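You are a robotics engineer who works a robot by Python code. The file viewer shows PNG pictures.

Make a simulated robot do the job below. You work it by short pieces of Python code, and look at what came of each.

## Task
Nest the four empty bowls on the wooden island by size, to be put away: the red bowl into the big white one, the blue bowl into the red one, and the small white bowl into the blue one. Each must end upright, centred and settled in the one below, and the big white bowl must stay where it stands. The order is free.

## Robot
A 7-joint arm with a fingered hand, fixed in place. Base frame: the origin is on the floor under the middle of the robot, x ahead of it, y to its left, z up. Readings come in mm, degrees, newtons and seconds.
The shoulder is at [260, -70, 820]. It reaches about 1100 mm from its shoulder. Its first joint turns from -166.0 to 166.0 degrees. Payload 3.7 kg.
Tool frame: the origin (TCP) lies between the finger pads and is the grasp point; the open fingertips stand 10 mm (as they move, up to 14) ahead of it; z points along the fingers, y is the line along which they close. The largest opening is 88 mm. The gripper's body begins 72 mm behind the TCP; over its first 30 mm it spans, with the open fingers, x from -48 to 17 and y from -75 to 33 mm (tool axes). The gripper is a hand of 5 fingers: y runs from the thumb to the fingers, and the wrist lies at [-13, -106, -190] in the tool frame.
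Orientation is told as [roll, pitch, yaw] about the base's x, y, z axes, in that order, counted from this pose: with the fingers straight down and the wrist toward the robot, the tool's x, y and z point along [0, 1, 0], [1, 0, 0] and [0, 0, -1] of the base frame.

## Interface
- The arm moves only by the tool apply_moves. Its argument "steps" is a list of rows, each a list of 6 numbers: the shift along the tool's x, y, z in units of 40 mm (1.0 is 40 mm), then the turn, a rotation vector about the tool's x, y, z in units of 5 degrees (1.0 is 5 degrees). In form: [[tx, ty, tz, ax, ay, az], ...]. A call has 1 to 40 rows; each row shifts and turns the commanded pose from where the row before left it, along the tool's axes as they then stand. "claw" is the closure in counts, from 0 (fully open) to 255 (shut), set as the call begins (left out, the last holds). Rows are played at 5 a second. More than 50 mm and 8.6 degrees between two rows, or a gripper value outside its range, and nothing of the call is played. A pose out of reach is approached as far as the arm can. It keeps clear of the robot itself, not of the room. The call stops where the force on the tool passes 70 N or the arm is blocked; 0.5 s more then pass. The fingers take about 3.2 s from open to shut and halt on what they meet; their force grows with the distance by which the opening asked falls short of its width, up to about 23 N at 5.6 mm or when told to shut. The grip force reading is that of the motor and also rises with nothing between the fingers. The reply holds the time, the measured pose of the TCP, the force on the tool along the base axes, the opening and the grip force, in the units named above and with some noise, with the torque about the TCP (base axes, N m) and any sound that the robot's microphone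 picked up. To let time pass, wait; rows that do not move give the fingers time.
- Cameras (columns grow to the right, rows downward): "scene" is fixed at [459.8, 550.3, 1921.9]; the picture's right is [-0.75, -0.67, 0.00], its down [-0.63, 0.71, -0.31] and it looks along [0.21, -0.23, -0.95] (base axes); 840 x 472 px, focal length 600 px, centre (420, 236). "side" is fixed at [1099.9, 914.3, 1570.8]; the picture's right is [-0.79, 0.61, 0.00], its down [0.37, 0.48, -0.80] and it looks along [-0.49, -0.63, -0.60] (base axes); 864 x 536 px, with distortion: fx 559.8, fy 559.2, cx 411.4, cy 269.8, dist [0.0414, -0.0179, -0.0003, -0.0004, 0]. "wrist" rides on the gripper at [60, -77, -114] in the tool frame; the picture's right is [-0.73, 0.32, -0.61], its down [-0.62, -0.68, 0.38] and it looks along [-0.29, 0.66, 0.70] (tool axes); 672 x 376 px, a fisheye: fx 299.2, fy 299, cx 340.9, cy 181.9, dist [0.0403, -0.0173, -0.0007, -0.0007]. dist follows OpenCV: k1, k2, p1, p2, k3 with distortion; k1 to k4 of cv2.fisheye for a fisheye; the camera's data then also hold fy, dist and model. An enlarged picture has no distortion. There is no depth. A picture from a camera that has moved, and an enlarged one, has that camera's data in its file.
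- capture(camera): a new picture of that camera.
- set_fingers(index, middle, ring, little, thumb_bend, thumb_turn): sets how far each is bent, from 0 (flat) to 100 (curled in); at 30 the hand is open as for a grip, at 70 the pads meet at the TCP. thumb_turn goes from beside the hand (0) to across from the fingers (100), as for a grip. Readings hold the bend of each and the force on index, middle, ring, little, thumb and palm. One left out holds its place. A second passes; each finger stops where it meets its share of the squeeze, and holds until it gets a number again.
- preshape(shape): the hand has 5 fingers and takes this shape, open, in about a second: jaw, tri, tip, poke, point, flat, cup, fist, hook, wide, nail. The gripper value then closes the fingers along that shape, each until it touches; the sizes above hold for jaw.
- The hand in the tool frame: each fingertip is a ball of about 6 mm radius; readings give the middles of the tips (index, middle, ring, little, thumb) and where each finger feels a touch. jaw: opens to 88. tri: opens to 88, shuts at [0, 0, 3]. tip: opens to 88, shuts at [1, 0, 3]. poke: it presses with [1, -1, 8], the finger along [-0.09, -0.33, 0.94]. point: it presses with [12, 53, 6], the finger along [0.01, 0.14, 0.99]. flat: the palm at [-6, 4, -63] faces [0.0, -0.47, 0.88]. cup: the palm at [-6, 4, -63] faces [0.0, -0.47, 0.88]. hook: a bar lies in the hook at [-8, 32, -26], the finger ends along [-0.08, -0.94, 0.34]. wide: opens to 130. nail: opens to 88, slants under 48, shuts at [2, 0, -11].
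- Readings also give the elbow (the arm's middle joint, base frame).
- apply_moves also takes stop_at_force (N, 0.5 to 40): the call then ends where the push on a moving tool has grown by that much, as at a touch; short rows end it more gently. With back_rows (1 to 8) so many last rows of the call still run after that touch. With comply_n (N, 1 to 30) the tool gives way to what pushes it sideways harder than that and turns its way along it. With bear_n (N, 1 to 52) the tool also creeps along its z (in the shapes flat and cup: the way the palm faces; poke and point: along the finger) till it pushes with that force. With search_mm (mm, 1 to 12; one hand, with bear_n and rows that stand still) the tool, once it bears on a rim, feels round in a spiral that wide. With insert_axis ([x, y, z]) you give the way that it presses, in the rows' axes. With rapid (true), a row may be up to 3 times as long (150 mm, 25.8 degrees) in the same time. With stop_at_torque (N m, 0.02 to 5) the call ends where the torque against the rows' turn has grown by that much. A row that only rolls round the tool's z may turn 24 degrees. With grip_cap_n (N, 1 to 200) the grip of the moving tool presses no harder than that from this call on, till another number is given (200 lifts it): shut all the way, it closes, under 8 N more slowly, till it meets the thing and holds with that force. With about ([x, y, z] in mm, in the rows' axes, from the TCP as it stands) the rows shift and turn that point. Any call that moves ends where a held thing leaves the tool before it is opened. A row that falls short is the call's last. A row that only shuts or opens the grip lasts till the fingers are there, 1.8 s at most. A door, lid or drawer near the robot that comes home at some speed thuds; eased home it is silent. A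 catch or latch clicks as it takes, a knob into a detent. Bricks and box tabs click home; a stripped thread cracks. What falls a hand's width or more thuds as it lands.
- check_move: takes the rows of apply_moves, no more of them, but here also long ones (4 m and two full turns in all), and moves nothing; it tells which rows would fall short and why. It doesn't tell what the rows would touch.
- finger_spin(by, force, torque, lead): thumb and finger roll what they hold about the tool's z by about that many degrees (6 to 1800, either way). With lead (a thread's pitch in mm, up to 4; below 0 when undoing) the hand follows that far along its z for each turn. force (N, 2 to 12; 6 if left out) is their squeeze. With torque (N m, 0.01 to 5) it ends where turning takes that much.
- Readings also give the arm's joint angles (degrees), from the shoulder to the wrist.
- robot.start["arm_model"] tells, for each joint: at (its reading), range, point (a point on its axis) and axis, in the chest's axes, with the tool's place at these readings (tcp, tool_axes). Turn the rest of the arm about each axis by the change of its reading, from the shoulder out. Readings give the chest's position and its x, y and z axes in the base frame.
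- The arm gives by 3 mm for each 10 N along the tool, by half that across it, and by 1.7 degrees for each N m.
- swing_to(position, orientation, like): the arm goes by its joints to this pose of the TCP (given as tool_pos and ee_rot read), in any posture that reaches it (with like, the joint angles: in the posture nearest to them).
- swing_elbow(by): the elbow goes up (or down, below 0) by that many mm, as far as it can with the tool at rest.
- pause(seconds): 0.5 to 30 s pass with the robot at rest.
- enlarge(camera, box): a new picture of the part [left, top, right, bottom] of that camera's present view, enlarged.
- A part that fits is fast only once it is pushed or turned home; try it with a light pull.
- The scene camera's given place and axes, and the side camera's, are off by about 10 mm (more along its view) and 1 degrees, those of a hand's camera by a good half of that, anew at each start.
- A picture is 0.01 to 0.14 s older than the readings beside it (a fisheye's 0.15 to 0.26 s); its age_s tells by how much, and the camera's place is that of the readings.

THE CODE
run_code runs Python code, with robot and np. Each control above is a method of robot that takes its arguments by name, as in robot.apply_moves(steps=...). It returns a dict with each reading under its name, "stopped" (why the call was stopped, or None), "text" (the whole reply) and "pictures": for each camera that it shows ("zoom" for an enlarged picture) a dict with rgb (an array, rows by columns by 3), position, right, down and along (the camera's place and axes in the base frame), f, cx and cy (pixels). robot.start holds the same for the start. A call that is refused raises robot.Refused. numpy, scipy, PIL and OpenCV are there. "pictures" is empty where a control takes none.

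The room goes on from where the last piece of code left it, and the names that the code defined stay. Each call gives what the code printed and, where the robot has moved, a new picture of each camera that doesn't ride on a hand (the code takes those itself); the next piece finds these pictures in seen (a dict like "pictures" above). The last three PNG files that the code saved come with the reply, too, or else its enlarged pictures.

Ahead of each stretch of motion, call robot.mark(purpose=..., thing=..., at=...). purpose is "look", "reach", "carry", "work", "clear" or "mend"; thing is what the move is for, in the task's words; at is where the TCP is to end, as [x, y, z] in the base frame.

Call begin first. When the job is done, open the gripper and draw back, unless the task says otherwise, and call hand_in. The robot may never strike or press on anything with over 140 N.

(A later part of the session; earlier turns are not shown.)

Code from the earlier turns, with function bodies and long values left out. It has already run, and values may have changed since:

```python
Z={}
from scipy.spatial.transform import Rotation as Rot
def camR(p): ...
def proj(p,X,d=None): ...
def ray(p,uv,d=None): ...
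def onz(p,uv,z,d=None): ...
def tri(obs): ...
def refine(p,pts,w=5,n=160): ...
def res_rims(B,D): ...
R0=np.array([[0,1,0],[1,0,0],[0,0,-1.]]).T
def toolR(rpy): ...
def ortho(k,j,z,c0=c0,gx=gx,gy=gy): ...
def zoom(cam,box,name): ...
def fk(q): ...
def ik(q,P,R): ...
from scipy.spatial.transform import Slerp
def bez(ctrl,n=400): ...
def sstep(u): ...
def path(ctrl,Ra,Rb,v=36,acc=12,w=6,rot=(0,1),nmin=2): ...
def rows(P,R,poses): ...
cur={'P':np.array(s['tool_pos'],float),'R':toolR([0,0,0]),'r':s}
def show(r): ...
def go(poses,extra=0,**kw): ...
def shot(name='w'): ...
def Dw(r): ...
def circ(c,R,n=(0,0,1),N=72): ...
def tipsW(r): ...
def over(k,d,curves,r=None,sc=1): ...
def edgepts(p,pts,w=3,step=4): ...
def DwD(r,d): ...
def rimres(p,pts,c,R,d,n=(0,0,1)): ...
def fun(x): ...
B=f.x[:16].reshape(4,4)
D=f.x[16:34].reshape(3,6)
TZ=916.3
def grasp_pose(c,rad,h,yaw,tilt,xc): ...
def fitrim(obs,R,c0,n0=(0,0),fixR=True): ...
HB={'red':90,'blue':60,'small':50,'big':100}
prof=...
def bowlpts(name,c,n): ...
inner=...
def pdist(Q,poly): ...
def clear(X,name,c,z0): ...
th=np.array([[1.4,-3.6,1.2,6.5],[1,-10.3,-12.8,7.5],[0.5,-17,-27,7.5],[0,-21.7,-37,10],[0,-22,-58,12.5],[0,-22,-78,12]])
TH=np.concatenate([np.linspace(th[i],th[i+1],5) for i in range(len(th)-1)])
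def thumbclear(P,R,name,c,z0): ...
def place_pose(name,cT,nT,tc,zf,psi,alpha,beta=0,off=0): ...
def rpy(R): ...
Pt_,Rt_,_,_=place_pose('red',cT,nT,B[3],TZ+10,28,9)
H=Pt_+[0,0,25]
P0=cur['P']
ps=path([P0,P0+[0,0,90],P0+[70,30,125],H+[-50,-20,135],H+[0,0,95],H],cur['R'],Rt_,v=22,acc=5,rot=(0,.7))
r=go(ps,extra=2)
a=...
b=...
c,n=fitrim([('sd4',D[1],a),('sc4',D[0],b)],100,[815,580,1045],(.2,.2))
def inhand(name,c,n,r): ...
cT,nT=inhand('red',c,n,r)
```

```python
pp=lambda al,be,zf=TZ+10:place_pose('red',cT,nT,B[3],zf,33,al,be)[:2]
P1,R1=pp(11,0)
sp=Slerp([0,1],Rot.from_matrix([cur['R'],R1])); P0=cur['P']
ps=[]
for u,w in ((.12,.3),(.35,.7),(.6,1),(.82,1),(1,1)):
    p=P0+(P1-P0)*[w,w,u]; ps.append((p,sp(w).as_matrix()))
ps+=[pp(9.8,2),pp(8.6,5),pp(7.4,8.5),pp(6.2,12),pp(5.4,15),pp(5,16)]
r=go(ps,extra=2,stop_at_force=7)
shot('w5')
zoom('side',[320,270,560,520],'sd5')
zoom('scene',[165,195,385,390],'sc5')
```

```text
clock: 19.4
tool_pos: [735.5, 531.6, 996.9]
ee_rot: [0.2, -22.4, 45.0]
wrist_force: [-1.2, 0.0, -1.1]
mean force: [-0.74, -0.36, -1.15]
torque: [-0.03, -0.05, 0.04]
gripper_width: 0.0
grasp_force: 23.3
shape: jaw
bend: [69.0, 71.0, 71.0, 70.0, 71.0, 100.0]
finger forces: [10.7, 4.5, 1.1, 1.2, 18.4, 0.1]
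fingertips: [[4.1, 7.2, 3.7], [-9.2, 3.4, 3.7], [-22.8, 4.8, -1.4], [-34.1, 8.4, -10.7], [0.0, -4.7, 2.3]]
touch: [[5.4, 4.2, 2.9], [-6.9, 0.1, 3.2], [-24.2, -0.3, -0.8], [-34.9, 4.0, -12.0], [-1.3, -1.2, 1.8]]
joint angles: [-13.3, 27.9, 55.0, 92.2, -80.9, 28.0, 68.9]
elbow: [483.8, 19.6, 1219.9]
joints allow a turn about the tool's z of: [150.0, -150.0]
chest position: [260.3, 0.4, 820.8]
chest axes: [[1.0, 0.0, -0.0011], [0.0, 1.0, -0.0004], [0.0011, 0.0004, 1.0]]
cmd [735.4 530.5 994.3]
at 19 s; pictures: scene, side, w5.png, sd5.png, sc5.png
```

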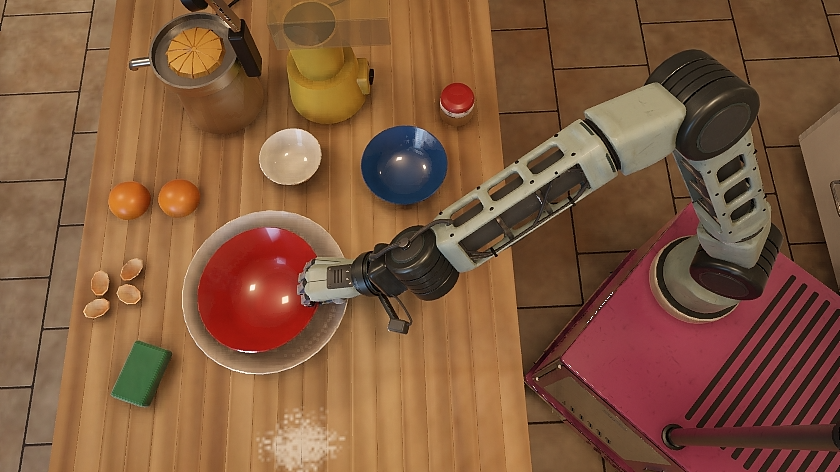

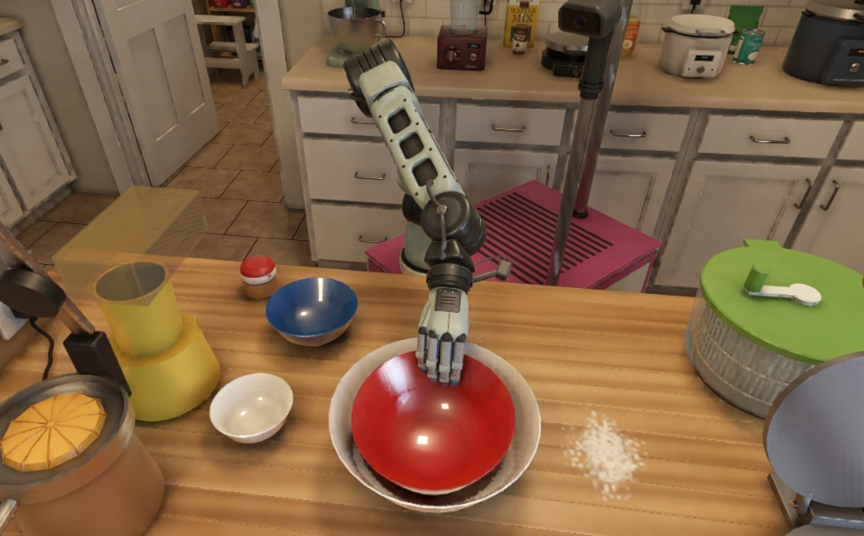

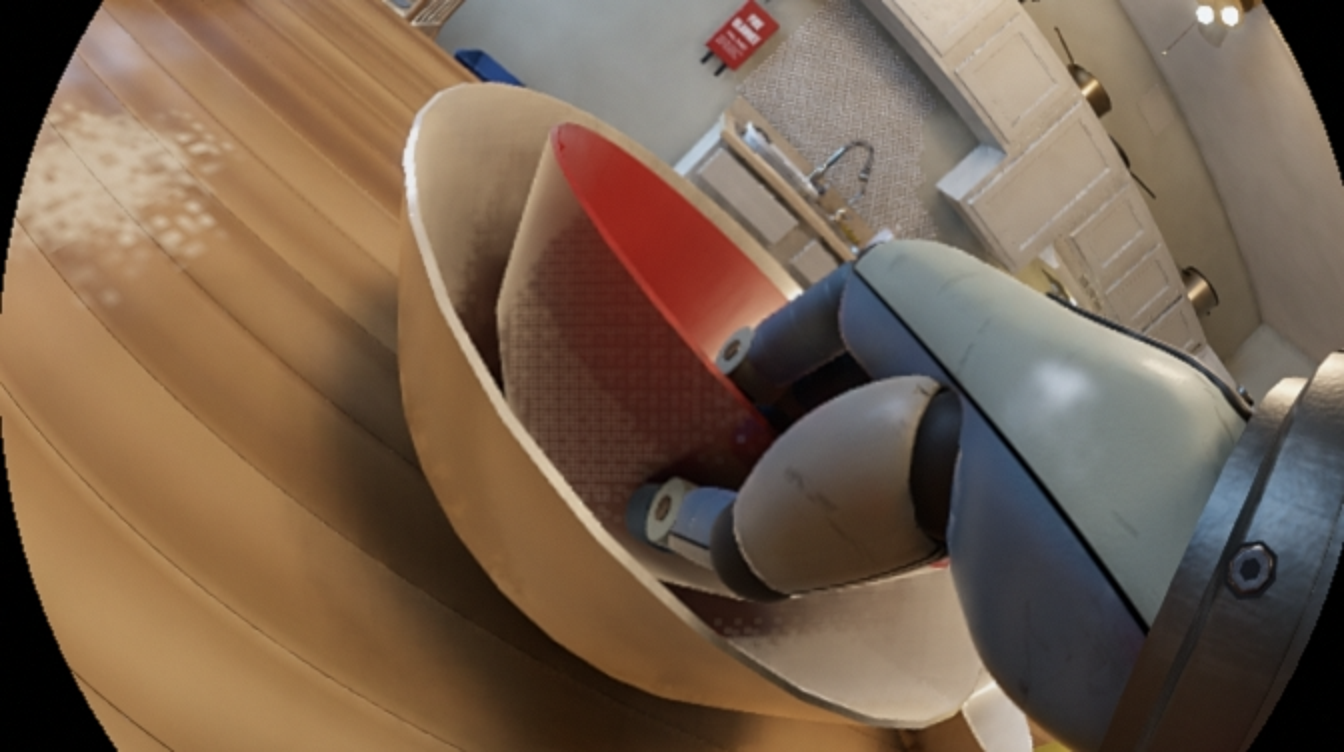

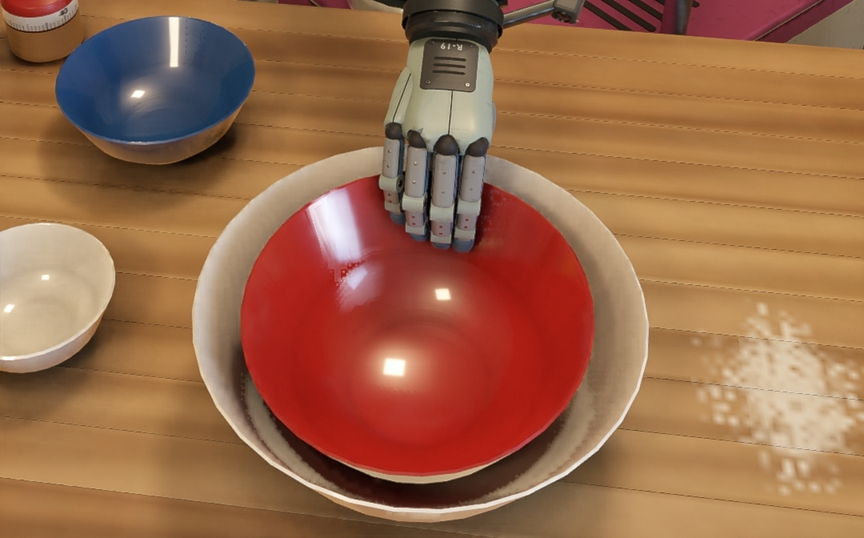

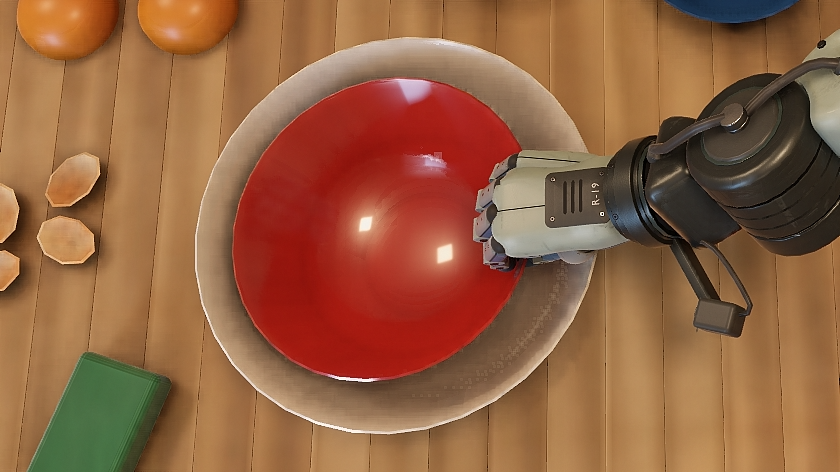

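```python
a=edgepts(Z['sd5'],[(378,175),(330,189),(282,224),(252,268),(241,320),(253,378),(292,428),(350,463),(420,475),(490,461),(560,408),(594,330),(583,268),(548,220),(495,184)],4)
b=edgepts(Z['sc5'],[(519,146),(490,108),(450,86),(400,78),(340,90),(280,130),(246,185),(233,250),(246,308),(285,357),(330,377),(400,376),(460,344),(512,285)],4)
c,n=fitrim([('sd5',D[1],a),('sc5',D[0],b)],100,[808,578,1020],(.1,.1))
cT,nT=inhand('red',c,n,r)
print('thumb now',thumbclear(np.array(r['tool_pos']),toolR(r['ee_rot']),'big',B[3],TZ))
zf=bowlpts('red',c,n)[:,2].min()
for al,be in ((5,0),(4,3),(2,9),(0,12),(0,16),(0,20)):
    P,R,cc,nn=place_pose('red',cT,nT,B[3],zf,32,al,be)
    Q=P+TH[:,:3]@R.T-(cc-90*nn); hq=Q@nn; own=(pdist(np.c_[np.linalg.norm(Q-hq[:,None]*nn,axis=1),hq],prof['red'])-TH[:,3])[5:].min()
    print(al,be,P.round(1),rpy(R),'thumb',thumbclear(P,R,'big',B[3],TZ).round(1),own.round(1))
```

```text
rim [ 807.7  578.1 1021.1] n [0.098 0.041 0.994] tilt 6.1 az 23 res 0.27
foot [798.9 574.4 931.6] lowest [840.2 591.6 926.8]
[-18.2  86.8   9.5] [-0.037  0.47  -0.882]
rim at x=0 [ -0.2   0.3 -37.3] depth 33.1
thumb now 7.276443515579519
5 0 [735.2 532.  994.7] [ -1.2 -23.2  44.4] thumb 5.3 0.5
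4 3 [734.2 531.4 992.5] [ -0.7 -21.2  44.3] thumb 4.8 -0.2
2 9 [732.4 530.2 988.2] [  0.2 -17.3  44. ] thumb 3.8 -1.5
0 12 [730.6 529.1 983.8] [  0.4 -16.3  43.9] thumb 0.7 -2.2
0 16 [730.6 529.1 983.8] [  1.2 -12.4  43.7] thumb 3.5 -3.2
0 20 [730.6 529.1 983.8] [ 2.  -8.5 43.5] thumb 6.4 -4.2
at 19 s; pictures: none, as the robot has not moved
```

```python
pp=lambda al,be:place_pose('red',cT,nT,B[3],zf-1.6,32,al,be)[:2]
ps=[pp(5,1.5),pp(3.6,5),pp(2.2,9),pp(1,12.5),pp(0.3,14.3),pp(0,15)]
robot.mark(purpose='carry',thing='red bowl',at=ps[-1][0].round(1).tolist())
r=go(ps,extra=2,stop_at_force=5)
if abs(r['tool_pos'][2]-983.8)<3:
    robot.mark(purpose='clear',thing='red bowl',at=[705,505,1070])
    r=go([],extra=1,claw=214)
shot('w6')
zoom('side',[320,270,560,520],'sd6')
zoom('scene',[165,195,385,390],'sc6')
```

```text
clock: 21.2
tool_pos: [730.7, 530.6, 989.6]
ee_rot: [0.9, -15.0, 43.8]
wrist_force: [0.2, 0.9, -0.9]
torque: [-0.01, 0.02, 0.02]
gripper_width: 0.0
grasp_force: 23.3
shape: jaw
bend: [70.0, 71.0, 71.0, 70.0, 70.0, 100.0]
finger forces: [10.7, 5.2, 1.7, 0.0, 19.9, 0.1]
fingertips: [[3.8, 6.0, 2.2], [-8.4, 2.4, 3.0], [-22.7, 3.8, -1.5], [-34.2, 7.7, -10.3], [-0.1, -5.3, 1.9]]
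touch: [[4.6, 2.8, 2.5], [-8.1, -0.9, 4.4], [-23.9, 0.1, 0.4], -, [-1.7, -2.1, 2.1]]
joint angles: [-12.9, 31.1, 58.9, 88.3, -69.6, 35.8, 57.3]
elbow: [504.9, 26.2, 1207.8]
joints allow a turn about the tool's z of: [120.0, -130.0]
chest position: [260.3, 0.5, 820.8]
chest axes: [[1.0, 0.0, -0.0011], [0.0, 1.0, -0.0004], [0.0011, 0.0004, 1.0]]
stopped in row 6: the force on the tool changed by as much as was asked; the commanded pose now lies on the row's line, as far along as the tool got
cmd [730.7 530.6 989.6]
at 21 s; pictures: scene, side, w6.png, sd6.png, sc6.png
```

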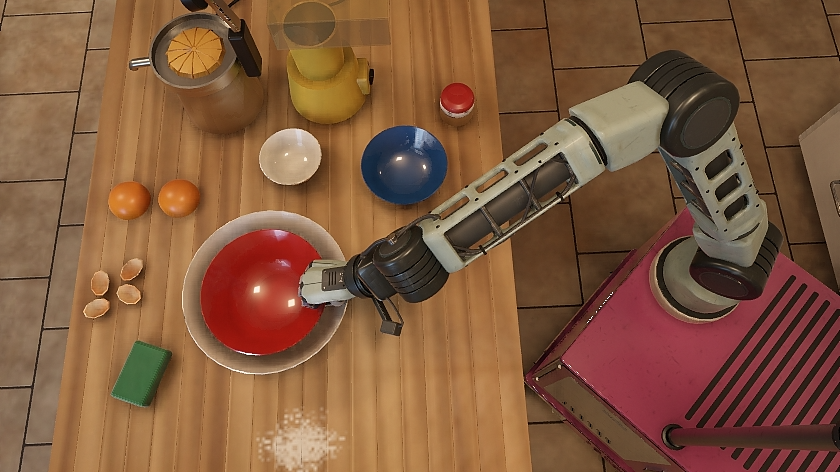

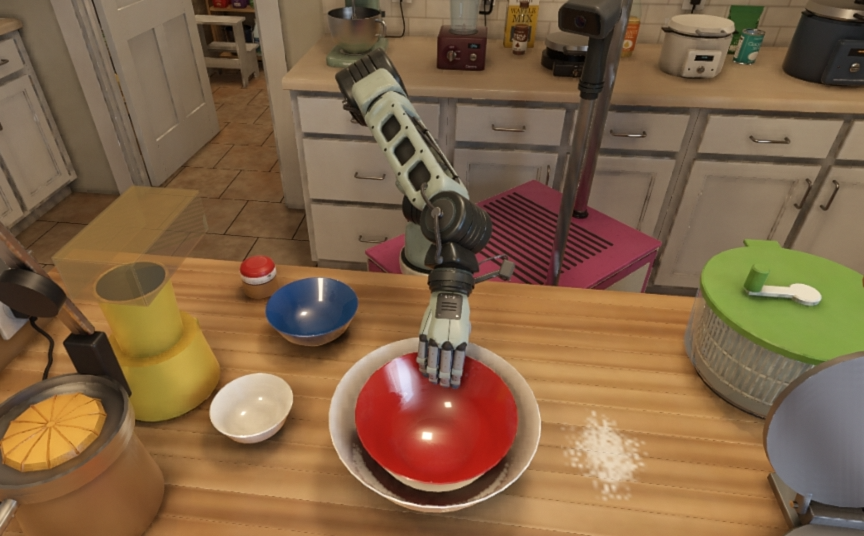

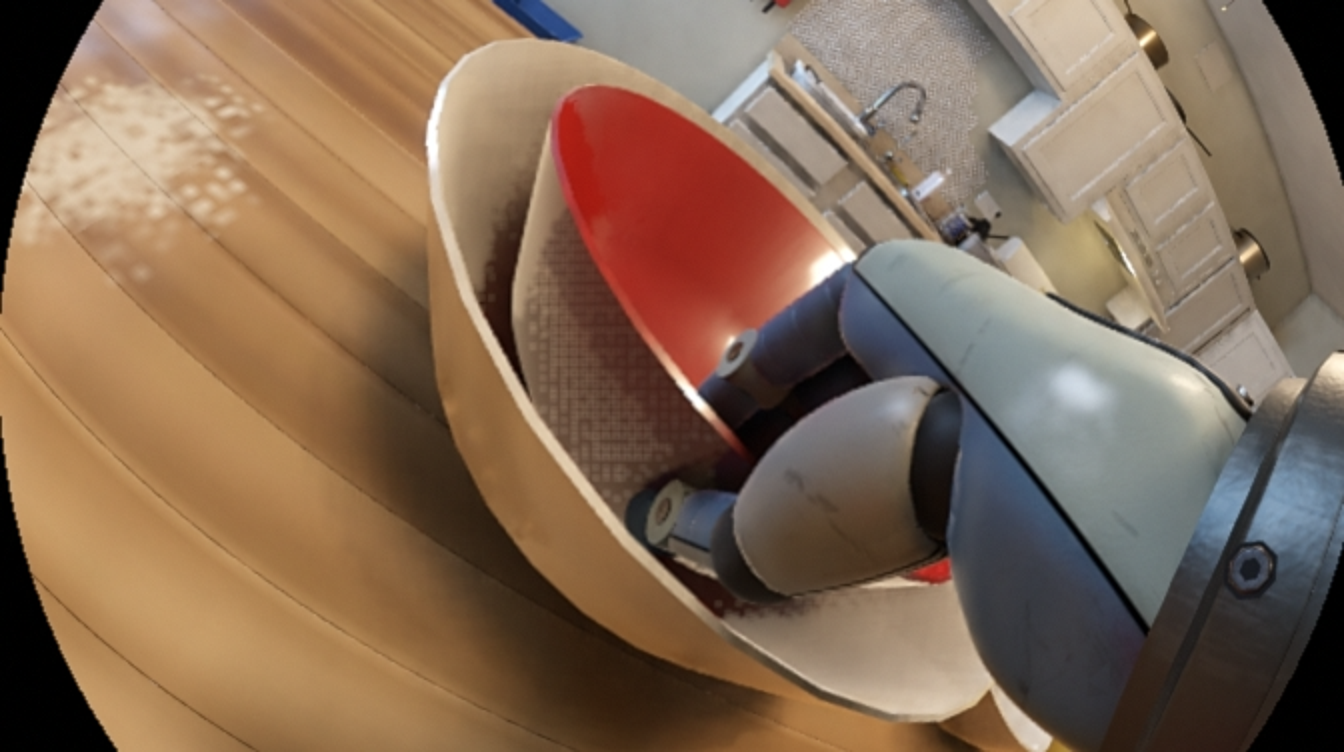

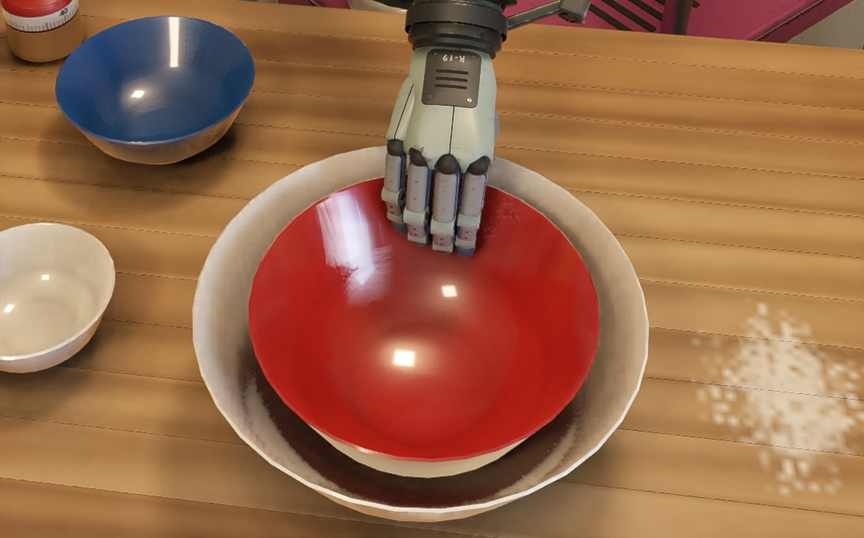

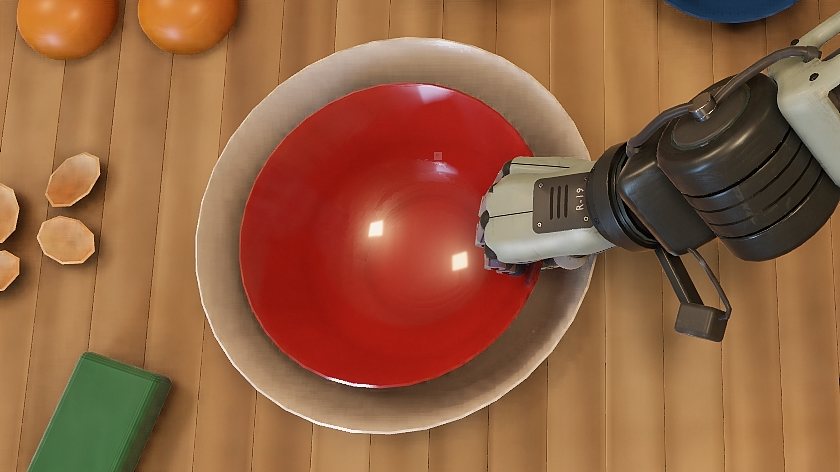

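```python
a=edgepts(Z['sd6'],[(382,179),(335,191),(287,224),(260,265),(249,315),(261,370),(298,416),(355,448),(425,460),(495,449),(565,403),(600,328),(589,272),(555,225),(495,188)],4)
b=edgepts(Z['sc6'],[(531,150),(500,114),(460,92),(410,83),(350,93),(290,132),(254,185),(240,250),(253,312),(292,362),(335,382),(410,385),(475,353),(530,292)],4)
c,n=fitrim([('sd6',D[1],a),('sc6',D[0],b)],100,[802,575,1020],(.0,.0))
cT,nT=inhand('red',c,n,r)
print('thumb now',thumbclear(np.array(r['tool_pos']),toolR(r['ee_rot']),'big',B[3],TZ))
def autorim(views,R,c,n=(0,0,1),w=4,skip=None,it=2):
    for _ in range(it):
        obs=[]
        for k,d in views:
            C=circ(c,R,n,90); keep=np.ones(90,bool)
            if skip is not None: keep=np.linalg.norm(C[:,:2]-skip[0][:2],axis=1)>skip[1]
            U=proj(Z[k],C,d); pts=edgepts(Z[k],np.r_[U,U[:1]],w)
            i=np.argmin(np.linalg.norm(pts[:,None]-U[None],axis=2),1); obs.append((k,d,pts[keep[i]]))
        c,n=fitrim(obs,R,c[:3],(n[0]/n[2],n[1]/n[2])); w=3
    return c,n
autorim([('sd6',D[1]),('sc6',D[0])],130,B[3,:3],skip=(np.array(r['tool_pos']),80))
```

```text
rim [ 800.3  575.9 1017.8] n [0.027 0.006 1.   ] tilt 1.6 az 13 res 0.27
foot [797.9 575.3 927.9] lowest [841.3 587.  926.6]
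[-15.4  86.1  -6.4] [ 0.001  0.282 -0.959]
rim at x=0 [  0.3  -8.6 -34.2] depth 30.4
thumb now 5.063669155740753
rim [ 800.7  572.9 1016.5] n [-0. -0.  1.] tilt 0.0 az -177 res 0.14
rim [ 800.7  573.  1016.5] n [-0.     0.001  1.   ] tilt 0.0 az 95 res 0.14
at 21 s; pictures: none, as the robot has not moved
```

```python
robot.mark(purpose='clear',thing='red bowl',at=[712,518,1045])
r=go([],extra=1,claw=214)
shot('w7')
zoom('side',[320,270,560,520],'sd7')
zoom('scene',[165,195,385,390],'sc7')
cr,nr=autorim([('sd7',D[1]),('sc7',D[0])],100,np.array([798,575.3,1016.6]),skip=(np.array(r['tool_pos'])+[8,-8,0],60),w=6)
```

```text
clock: 22.9
tool_pos: [731.2, 531.1, 989.9]
ee_rot: [1.1, -14.6, 43.8]
wrist_force: [4.5, 3.3, 1.6]
mean force: [2.94, 1.92, -0.32]
torque: [-0.1, 0.2, -0.02]
gripper_width: 16.5
grasp_force: 0.0
shape: jaw
bend: [64.0, 64.0, 64.0, 64.0, 62.0, 100.0]
finger forces: [0.0, 0.1, 0.0, 0.0, 6.5, 0.0]
fingertips: [[4.7, 13.1, 2.0], [-8.9, 13.5, 3.0], [-22.9, 12.8, -0.5], [-35.4, 14.2, -9.3], [0.0, -13.5, 2.0]]
touch: [-, -, -, -, [3.3, -39.1, -40.4]]
joint angles: [-12.9, 31.4, 59.2, 87.8, -68.8, 36.5, 56.5]
elbow: [504.7, 22.1, 1206.9]
joints allow a turn about the tool's z of: [120.0, -130.0]
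chest position: [260.5, 0.6, 820.7]
chest axes: [[1.0, 0.0, -0.0013], [0.0, 1.0, -0.0006], [0.0013, 0.0006, 1.0]]
cmd [730.7 530.6 989.6]
rim [ 796.   572.6 1016.3] n [ 0.004 -0.002  1.   ] tilt 0.3 az -27 res 0.29
rim [ 795.8  572.4 1016.5] n [ 0.    -0.008  1.   ] tilt 0.5 az -89 res 0.27
at 23 s; pictures: scene, side, w7.png, sd7.png, sc7.png
```

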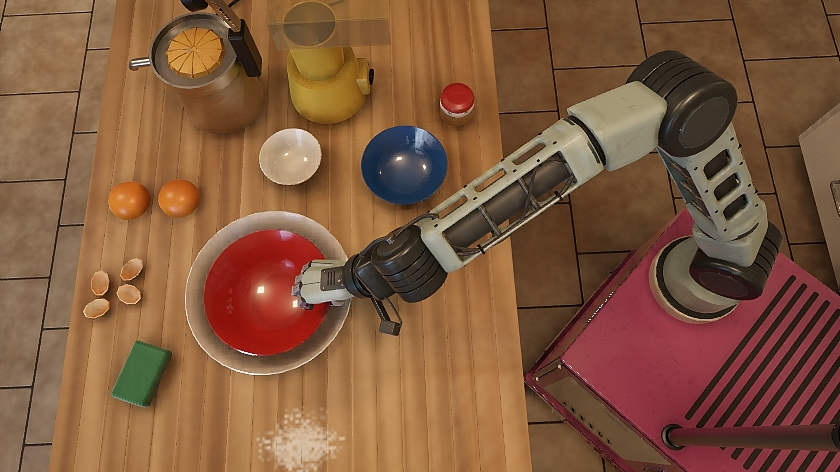

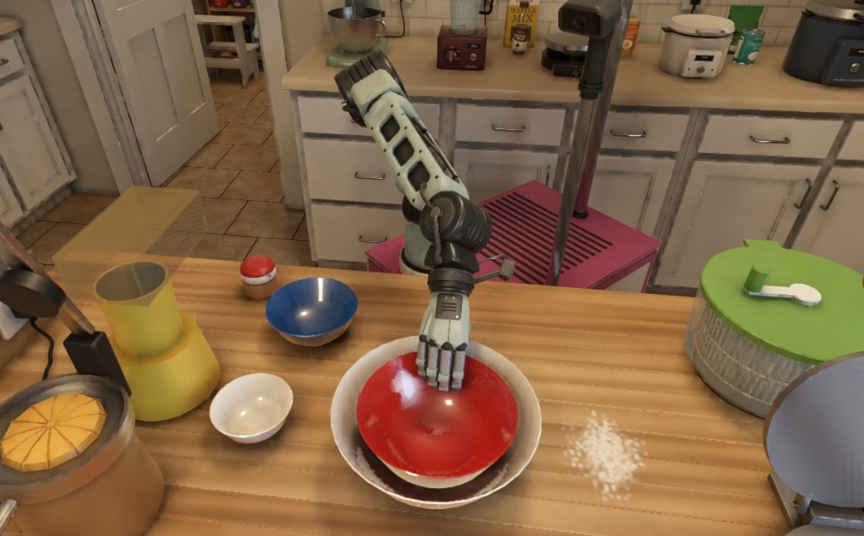

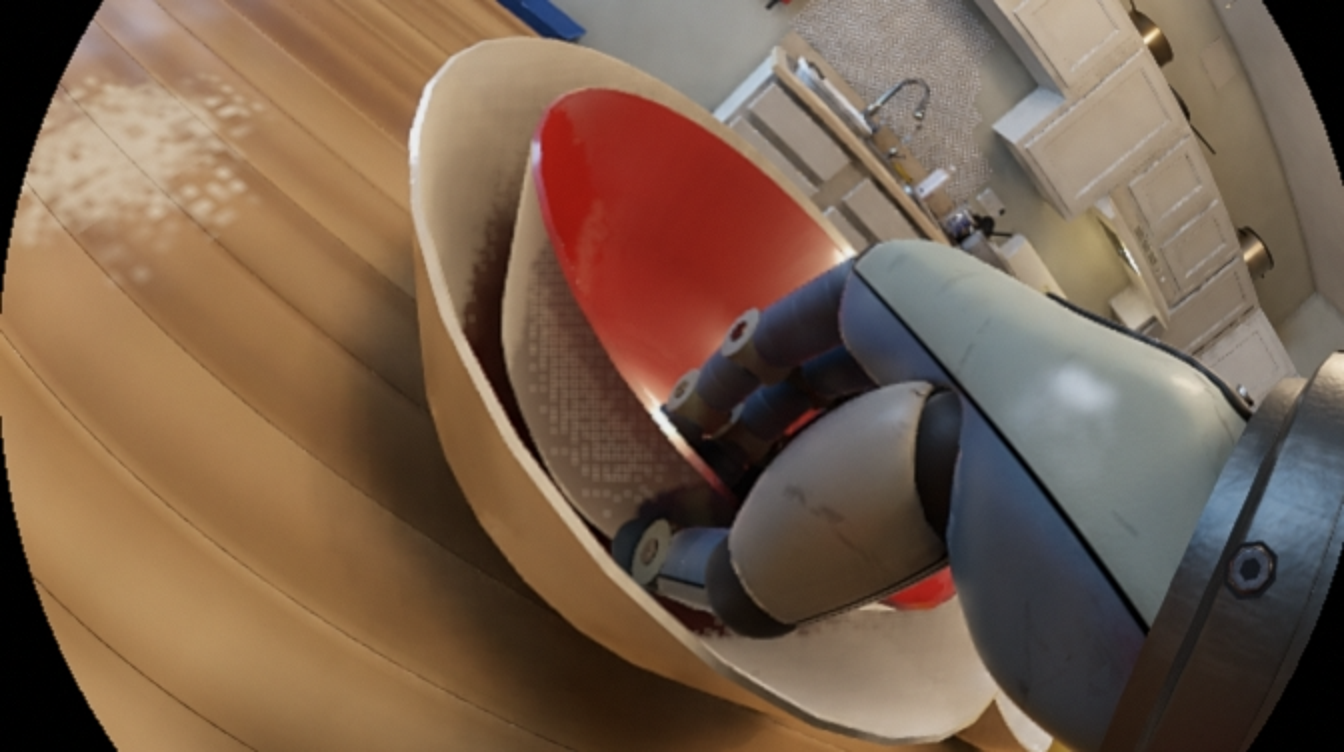

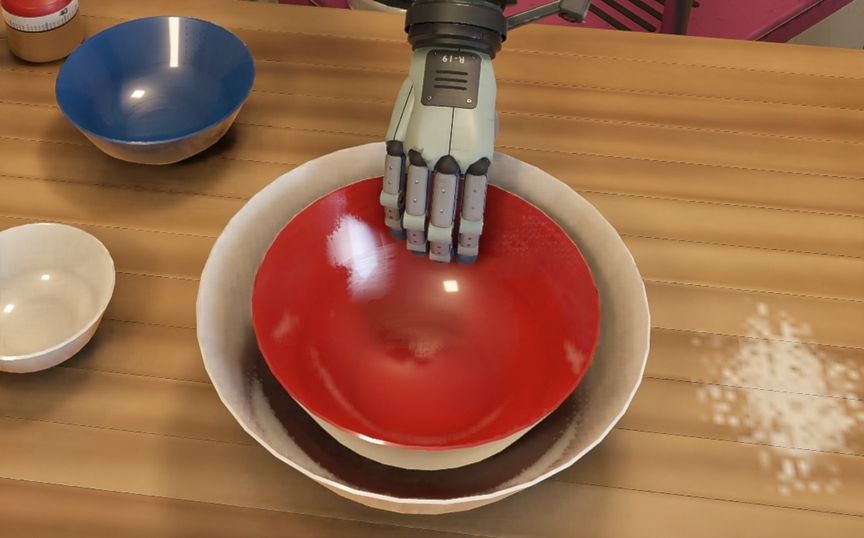

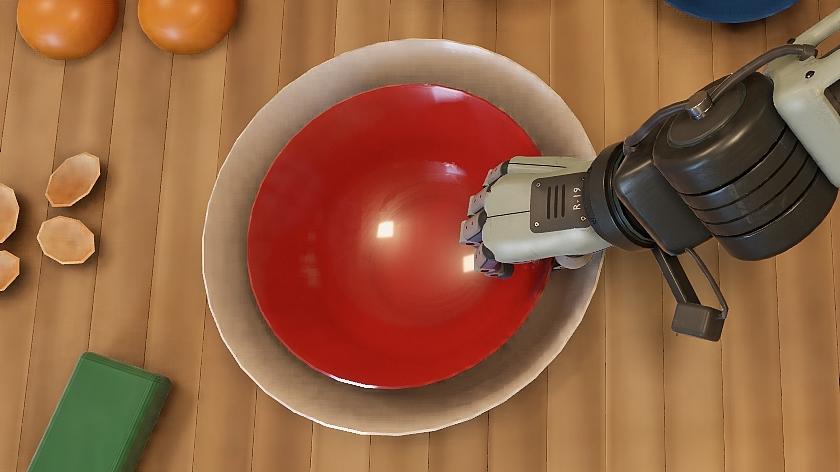

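```python
cb,nb=autorim([('sd7',D[1]),('sc7',D[0])],130,np.array([797,570,1017.]),skip=(np.array(r['tool_pos']),80),w=6,it=3)
print('big foot',cb-100*nb)
a=edgepts(Z['sd7'],[(382,177),(335,188),(290,220),(263,260),(252,305),(263,358),(298,403),(355,436),(425,449),(495,439),(565,393),(599,320),(589,268),(555,222),(495,186)],4)
b=edgepts(Z['sc7'],[(537,150),(506,114),(466,92),(416,83),(356,93),(297,132),(262,185),(247,250),(260,312),(299,362),(342,383),(416,386),(482,354),(540,290)],4)
cr,nr=fitrim([('sd7',D[1],a),('sc7',D[0],b)],100,[802,575,1020],(.0,.0))
Rm=toolR(r['ee_rot']);Pm=np.array(r['tool_pos'])
for nm,uv,x in (('IPpin',(650,550),8),('MCP',(750,585),0),('MCP back',(745,633),0),('IP back',(650,592),0)):
    o,v=ray(Z['w7'],np.array(uv)/2,Dw(r)); o=(o-Pm)@Rm; v=v[0]@Rm; print(nm,(o+v*(x-o[0])/v[0]).round(1))
for nm,cc,RR,nn in (('big',cb,127,nb),('red',cr,100,nr)):
    Cr=(circ(cc,RR,nn,720)-Pm)@Rm; Cr=Cr[Cr[:,1]<50]; print(nm,'rim at x=0',Cr[np.argmin(abs(Cr[:,0]))].round(1))
```

```text
rim [ 796.4  570.3 1016.8] n [-0.005 -0.007  1.   ] tilt 0.5 az -129 res 0.21
rim [ 796.4  570.3 1016.8] n [-0.005 -0.007  1.   ] tilt 0.5 az -127 res 0.24
rim [ 796.4  570.3 1016.8] n [-0.005 -0.007  1.   ] tilt 0.5 az -126 res 0.24
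big foot [796.95568481 570.9924425  916.85159595]
rim [ 795.9  572.4 1016.8] n [ 0.001 -0.011  1.   ] tilt 0.6 az -86 res 0.29
IPpin [  8.  -24.9 -13.7]
MCP [  0.  -31.3 -36.6]
MCP back [  0.  -40.5 -38.9]
IP back [  0.  -29.3  -5.9]
big rim at x=0 [ -0.  -43.6 -38.1]
red rim at x=0 [  0.1 -16.3 -31.5]
at 23 s; pictures: none, as the robot has not moved
```

```python
P0,Rc=cur['P'].copy(),cur['R'].copy()
out=[(P0+Rc@np.array([0,y,z]),Rc) for y,z in ((1.2,-2),(1.2,-7),(-1,-14),(-5.5,-23),(-12,-35),(-18,-50))]
G,RG=grasp_pose(B[1],65.8,42,25,25,-8)
pre=G-RG[:,2]*50
P1=out[-1][0]
ps=out+path([P1,P1+[-20,-20,50],pre-RG[:,2]*75,pre],Rc,RG,v=36,acc=14,rot=(.1,.9))
th2=np.array([[0,-13.5,2,6.5],[0,-24,-13,7.5],[0,-31,-37,10],[0,-27,-58,12.5],[0,-22,-78,12]])
TH=np.concatenate([np.linspace(th2[i],th2[i+1],5) for i in range(len(th2)-1)])
print([(round(float(thumbclear(p,R,'big',cb,TZ))),round(float(thumbclear(p,R,'red',cr,926.6))) if i>3 else None,round(float(clear(p+np.array(r['fingertips'])[:4]@R.T,'red',cr,926.6).min()-6.5))) for i,(p,R) in enumerate(ps)])
ck=robot.check_move(steps=rows(cur['P'],cur['R'],ps))['text'];print(ck)
if ck.startswith('every row'):
    robot.mark(purpose='reach',thing='blue bowl',at=G.round(1).tolist())
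    r=go(ps)
    shot('w8')
    zoom('side',[320,270,560,520],'sd8')
    zoom('scene',[165,195,385,390],'sc8')
    cb,nb=autorim([('sd8',D[1]),('sc8',D[0])],130,cb,w=5)
    cr,nr=autorim([('sd8',D[1]),('sc8',D[0])],100,cr,w=5)
    over('w8',Dw(r),[circ(B[1],75),circ(B[2],55),circ(cb,130)],r,2)
```

```text
[(2, None, 14), (3, None, 15), (4, None, 14), (3, None, 11), (3, 4, 6), (8, 16, 11), (11, 23, 17), (23, 41, 29), (42, 66, 51), (64, 91, 73), (88, 117, 97), (113, 143, 123), (139, 170, 150), (165, 196, 178), (191, 222, 204), (213, 245, 226), (220, 252, 233), (219, 251, 232)]
every row is in reach
fingertips at the last pose, as now bent (base frame): [[729.0, 241.0, 1007.0], [735.0, 228.0, 1007.0], [740.0, 215.0, 1010.0], [743.0, 203.0, 1020.0], [708.0, 226.0, 997.0]]
clock: 27.8
tool_pos: [720.2, 233.0, 1004.1]
ee_rot: [-0.3, -23.8, 25.2]
wrist_force: [-0.4, -0.1, 0.3]
torque: [0.01, 0.01, 0.03]
gripper_width: 16.2
grasp_force: 0.1
shape: jaw
bend: [64.0, 64.0, 64.0, 64.0, 62.0, 100.0]
finger forces: [0.0, 0.0, 0.0, 0.1, 0.1, 0.0]
fingertips: [[4.7, 13.1, 2.0], [-8.9, 13.5, 3.0], [-22.9, 12.8, -0.5], [-35.4, 14.2, -9.3], [0.0, -13.5, 2.0]]
joint angles: [17.7, -9.8, 47.5, 123.6, -6.1, 2.6, 14.3]
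elbow: [219.9, -24.5, 1285.7]
joints allow a turn about the tool's z of: [30.0, 0.0]
chest position: [260.1, 0.1, 820.8]
chest axes: [[1.0, 0.0, -0.0009], [0.0, 1.0, -0.0001], [0.0009, 0.0001, 1.0]]
cmd [ 718.8  231.5 1003.6]
rim [ 796.7  570.5 1016.8] n [-0.002 -0.004  1.   ] tilt 0.2 az -117 res 0.18
rim [ 796.7  570.5 1016.8] n [-0.002 -0.004  1.   ] tilt 0.2 az -118 res 0.15
rim [ 796.1  572.7 1016.7] n [ 0.002 -0.006  1.   ] tilt 0.4 az -73 res 0.3
rim [ 796.2  572.7 1016.6] n [ 0.003 -0.006  1.   ] tilt 0.4 az -66 res 0.31
at 28 s; pictures: scene, side, sd8.png, sc8.png, w8_o.png
```

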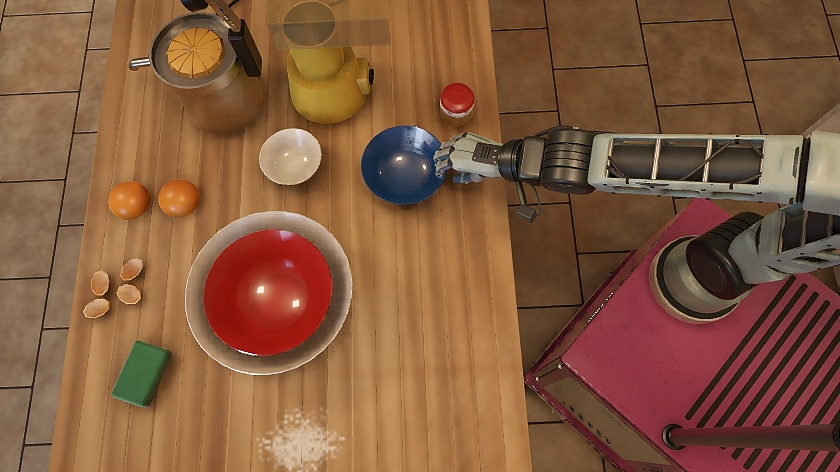

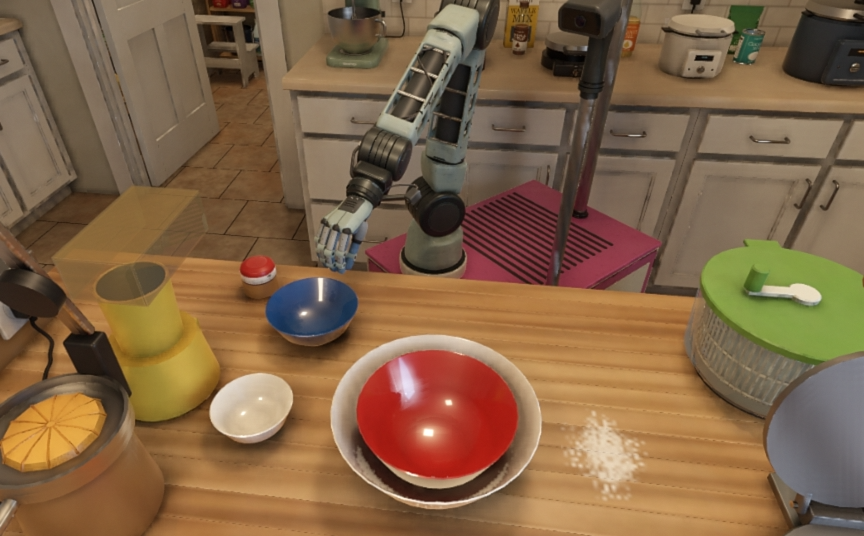

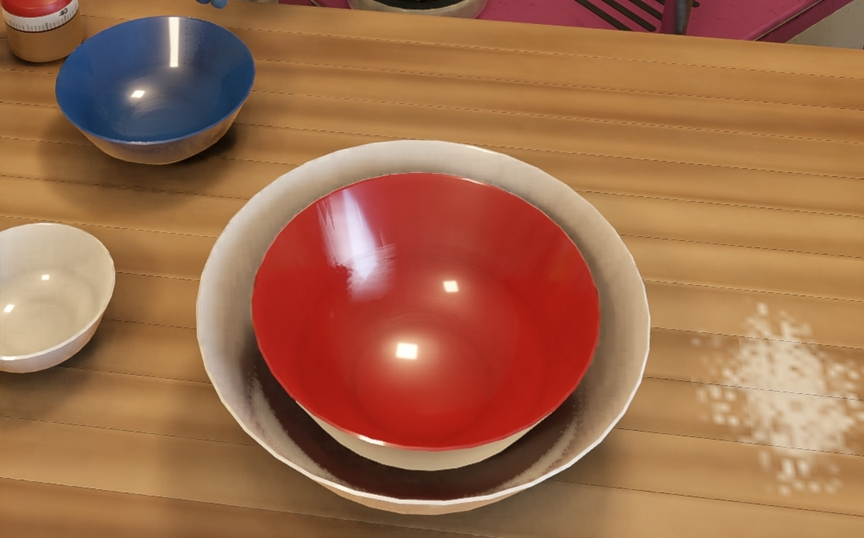

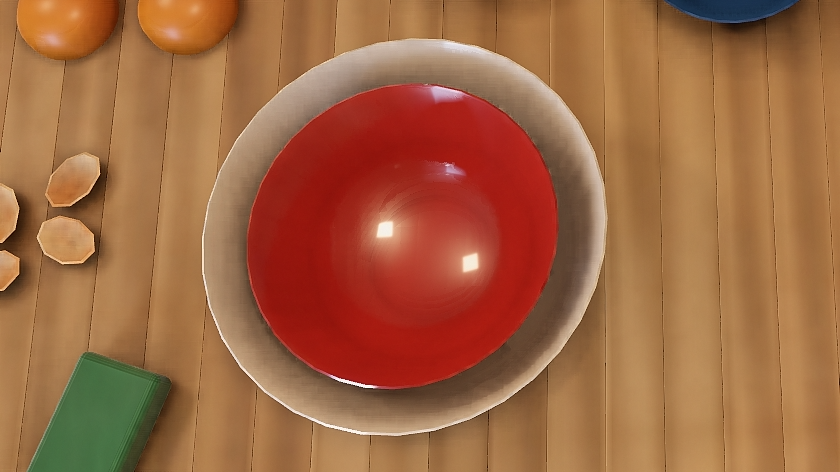

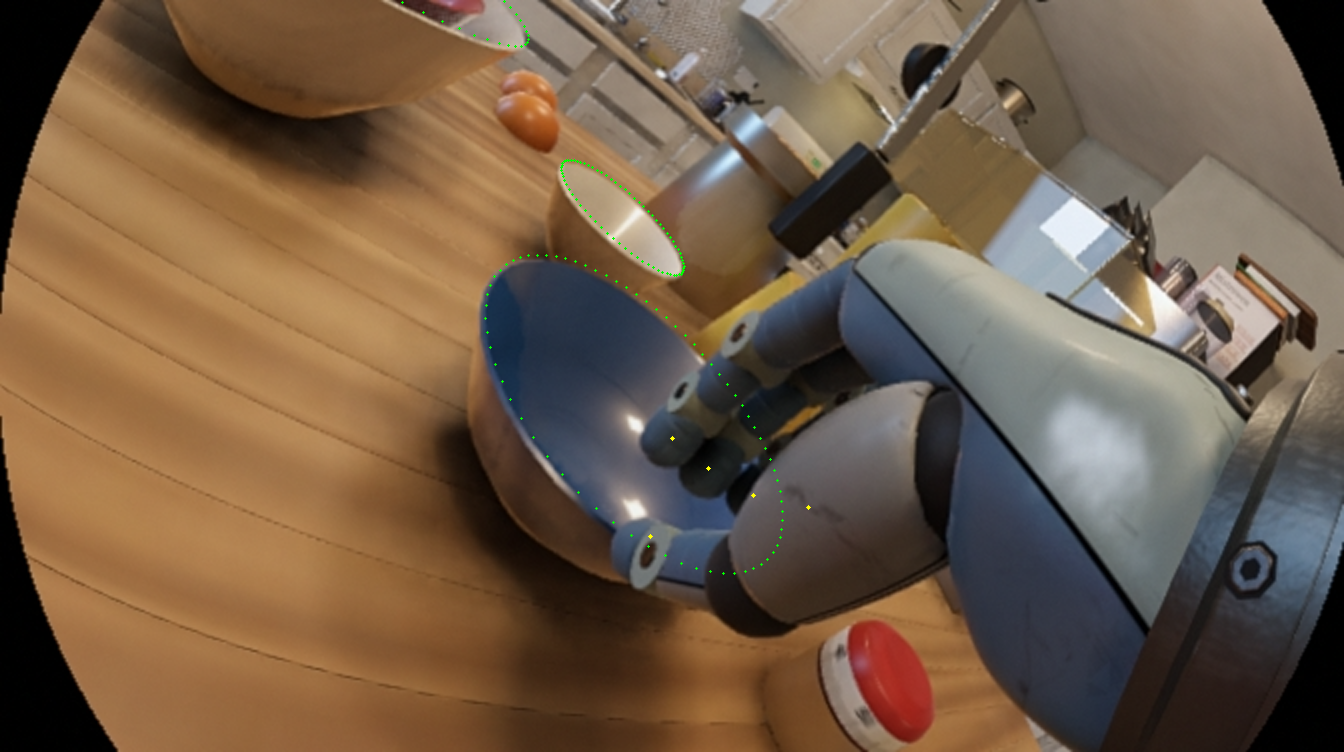

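```python
G,RG=grasp_pose(B[1],65.8,42,25,19,-8)
ps=path([cur['P'],G],cur['R'],RG,v=13,acc=5)
ck=robot.check_move(steps=rows(cur['P'],cur['R'],ps))['text'];print(ck)
if ck.startswith('every row'):
    robot.mark(purpose='reach',thing='blue bowl',at=G.round(1).tolist())
    r=go(ps,claw=180)
    if not r['stopped'] and max(r['finger forces'])<1.5 and np.linalg.norm(np.array(r['tool_pos'])-G)<3:
        r=go([],extra=1,claw=255)
shot('w9')
zoom('side',[230,200,420,360],'sd9')
zoom('scene',[340,100,520,230],'sc9')
```

```text
every row is in reach
fingertips at the last pose, as now bent (base frame): [[747.0, 249.0, 960.0], [753.0, 237.0, 960.0], [758.0, 224.0, 963.0], [763.0, 212.0, 973.0], [726.0, 234.0, 953.0]]
clock: 29.5
tool_pos: [736.6, 239.9, 958.8]
ee_rot: [-0.3, -17.6, 25.1]
wrist_force: [-0.4, -0.2, 0.0]
torque: [0.0, 0.0, -0.01]
gripper_width: 27.3
grasp_force: 0.1
shape: jaw
bend: [59.0, 58.0, 58.0, 59.0, 58.0, 100.0]
finger forces: [0.1, 0.1, 0.0, 0.0, 0.0, 0.0]
fingertips: [[4.8, 19.1, 2.4], [-9.7, 19.6, 3.6], [-23.1, 19.6, 0.6], [-36.1, 20.9, -10.5], [0.1, -19.9, 2.1]]
joint angles: [48.6, -5.9, 78.9, 122.2, -11.9, 4.7, 19.2]
elbow: [263.9, -15.3, 1285.6]
joints allow a turn about the tool's z of: [40.0, 0.0]
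chest position: [260.1, 0.1, 820.8]
chest axes: [[1.0, 0.0, -0.0009], [0.0, 1.0, -0.0001], [0.0009, 0.0001, 1.0]]
cmd [737.9 240.4 958.3]
clock: 31.6
tool_pos: [736.5, 240.0, 958.8]
ee_rot: [-0.2, -17.7, 25.4]
wrist_force: [-0.4, 1.0, 0.0]
mean force: [0.4, 0.34, 0.57]
torque: [0.04, -0.02, 0.05]
gripper_width: 1.4
grasp_force: 22.6
shape: jaw
bend: [69.0, 70.0, 69.0, 67.0, 72.0, 100.0]
finger forces: [12.9, 4.3, 2.8, 0.1, 20.2, 0.0]
fingertips: [[4.5, 7.2, 3.4], [-9.3, 7.1, 1.8], [-23.4, 6.9, -0.2], [-35.6, 12.1, -10.0], [-0.4, -3.5, 0.6]]
touch: [[4.0, 4.0, 3.4], [-9.7, 4.2, 2.0], [-23.1, 3.6, 1.3], -, [-0.2, 0.5, 0.5]]
joint angles: [48.4, -5.9, 78.7, 122.3, -11.9, 4.6, 19.2]
elbow: [263.9, -15.3, 1285.6]
joints allow a turn about the tool's z of: [40.0, 0.0]
chest position: [260.1, 0.2, 820.8]
chest axes: [[1.0, 0.0, -0.0009], [0.0, 1.0, -0.0001], [0.0009, 0.0001, 1.0]]
cmd [737.9 240.4 958.3]
at 32 s; pictures: scene, side, w9.png, sd9.png, sc9.png
```

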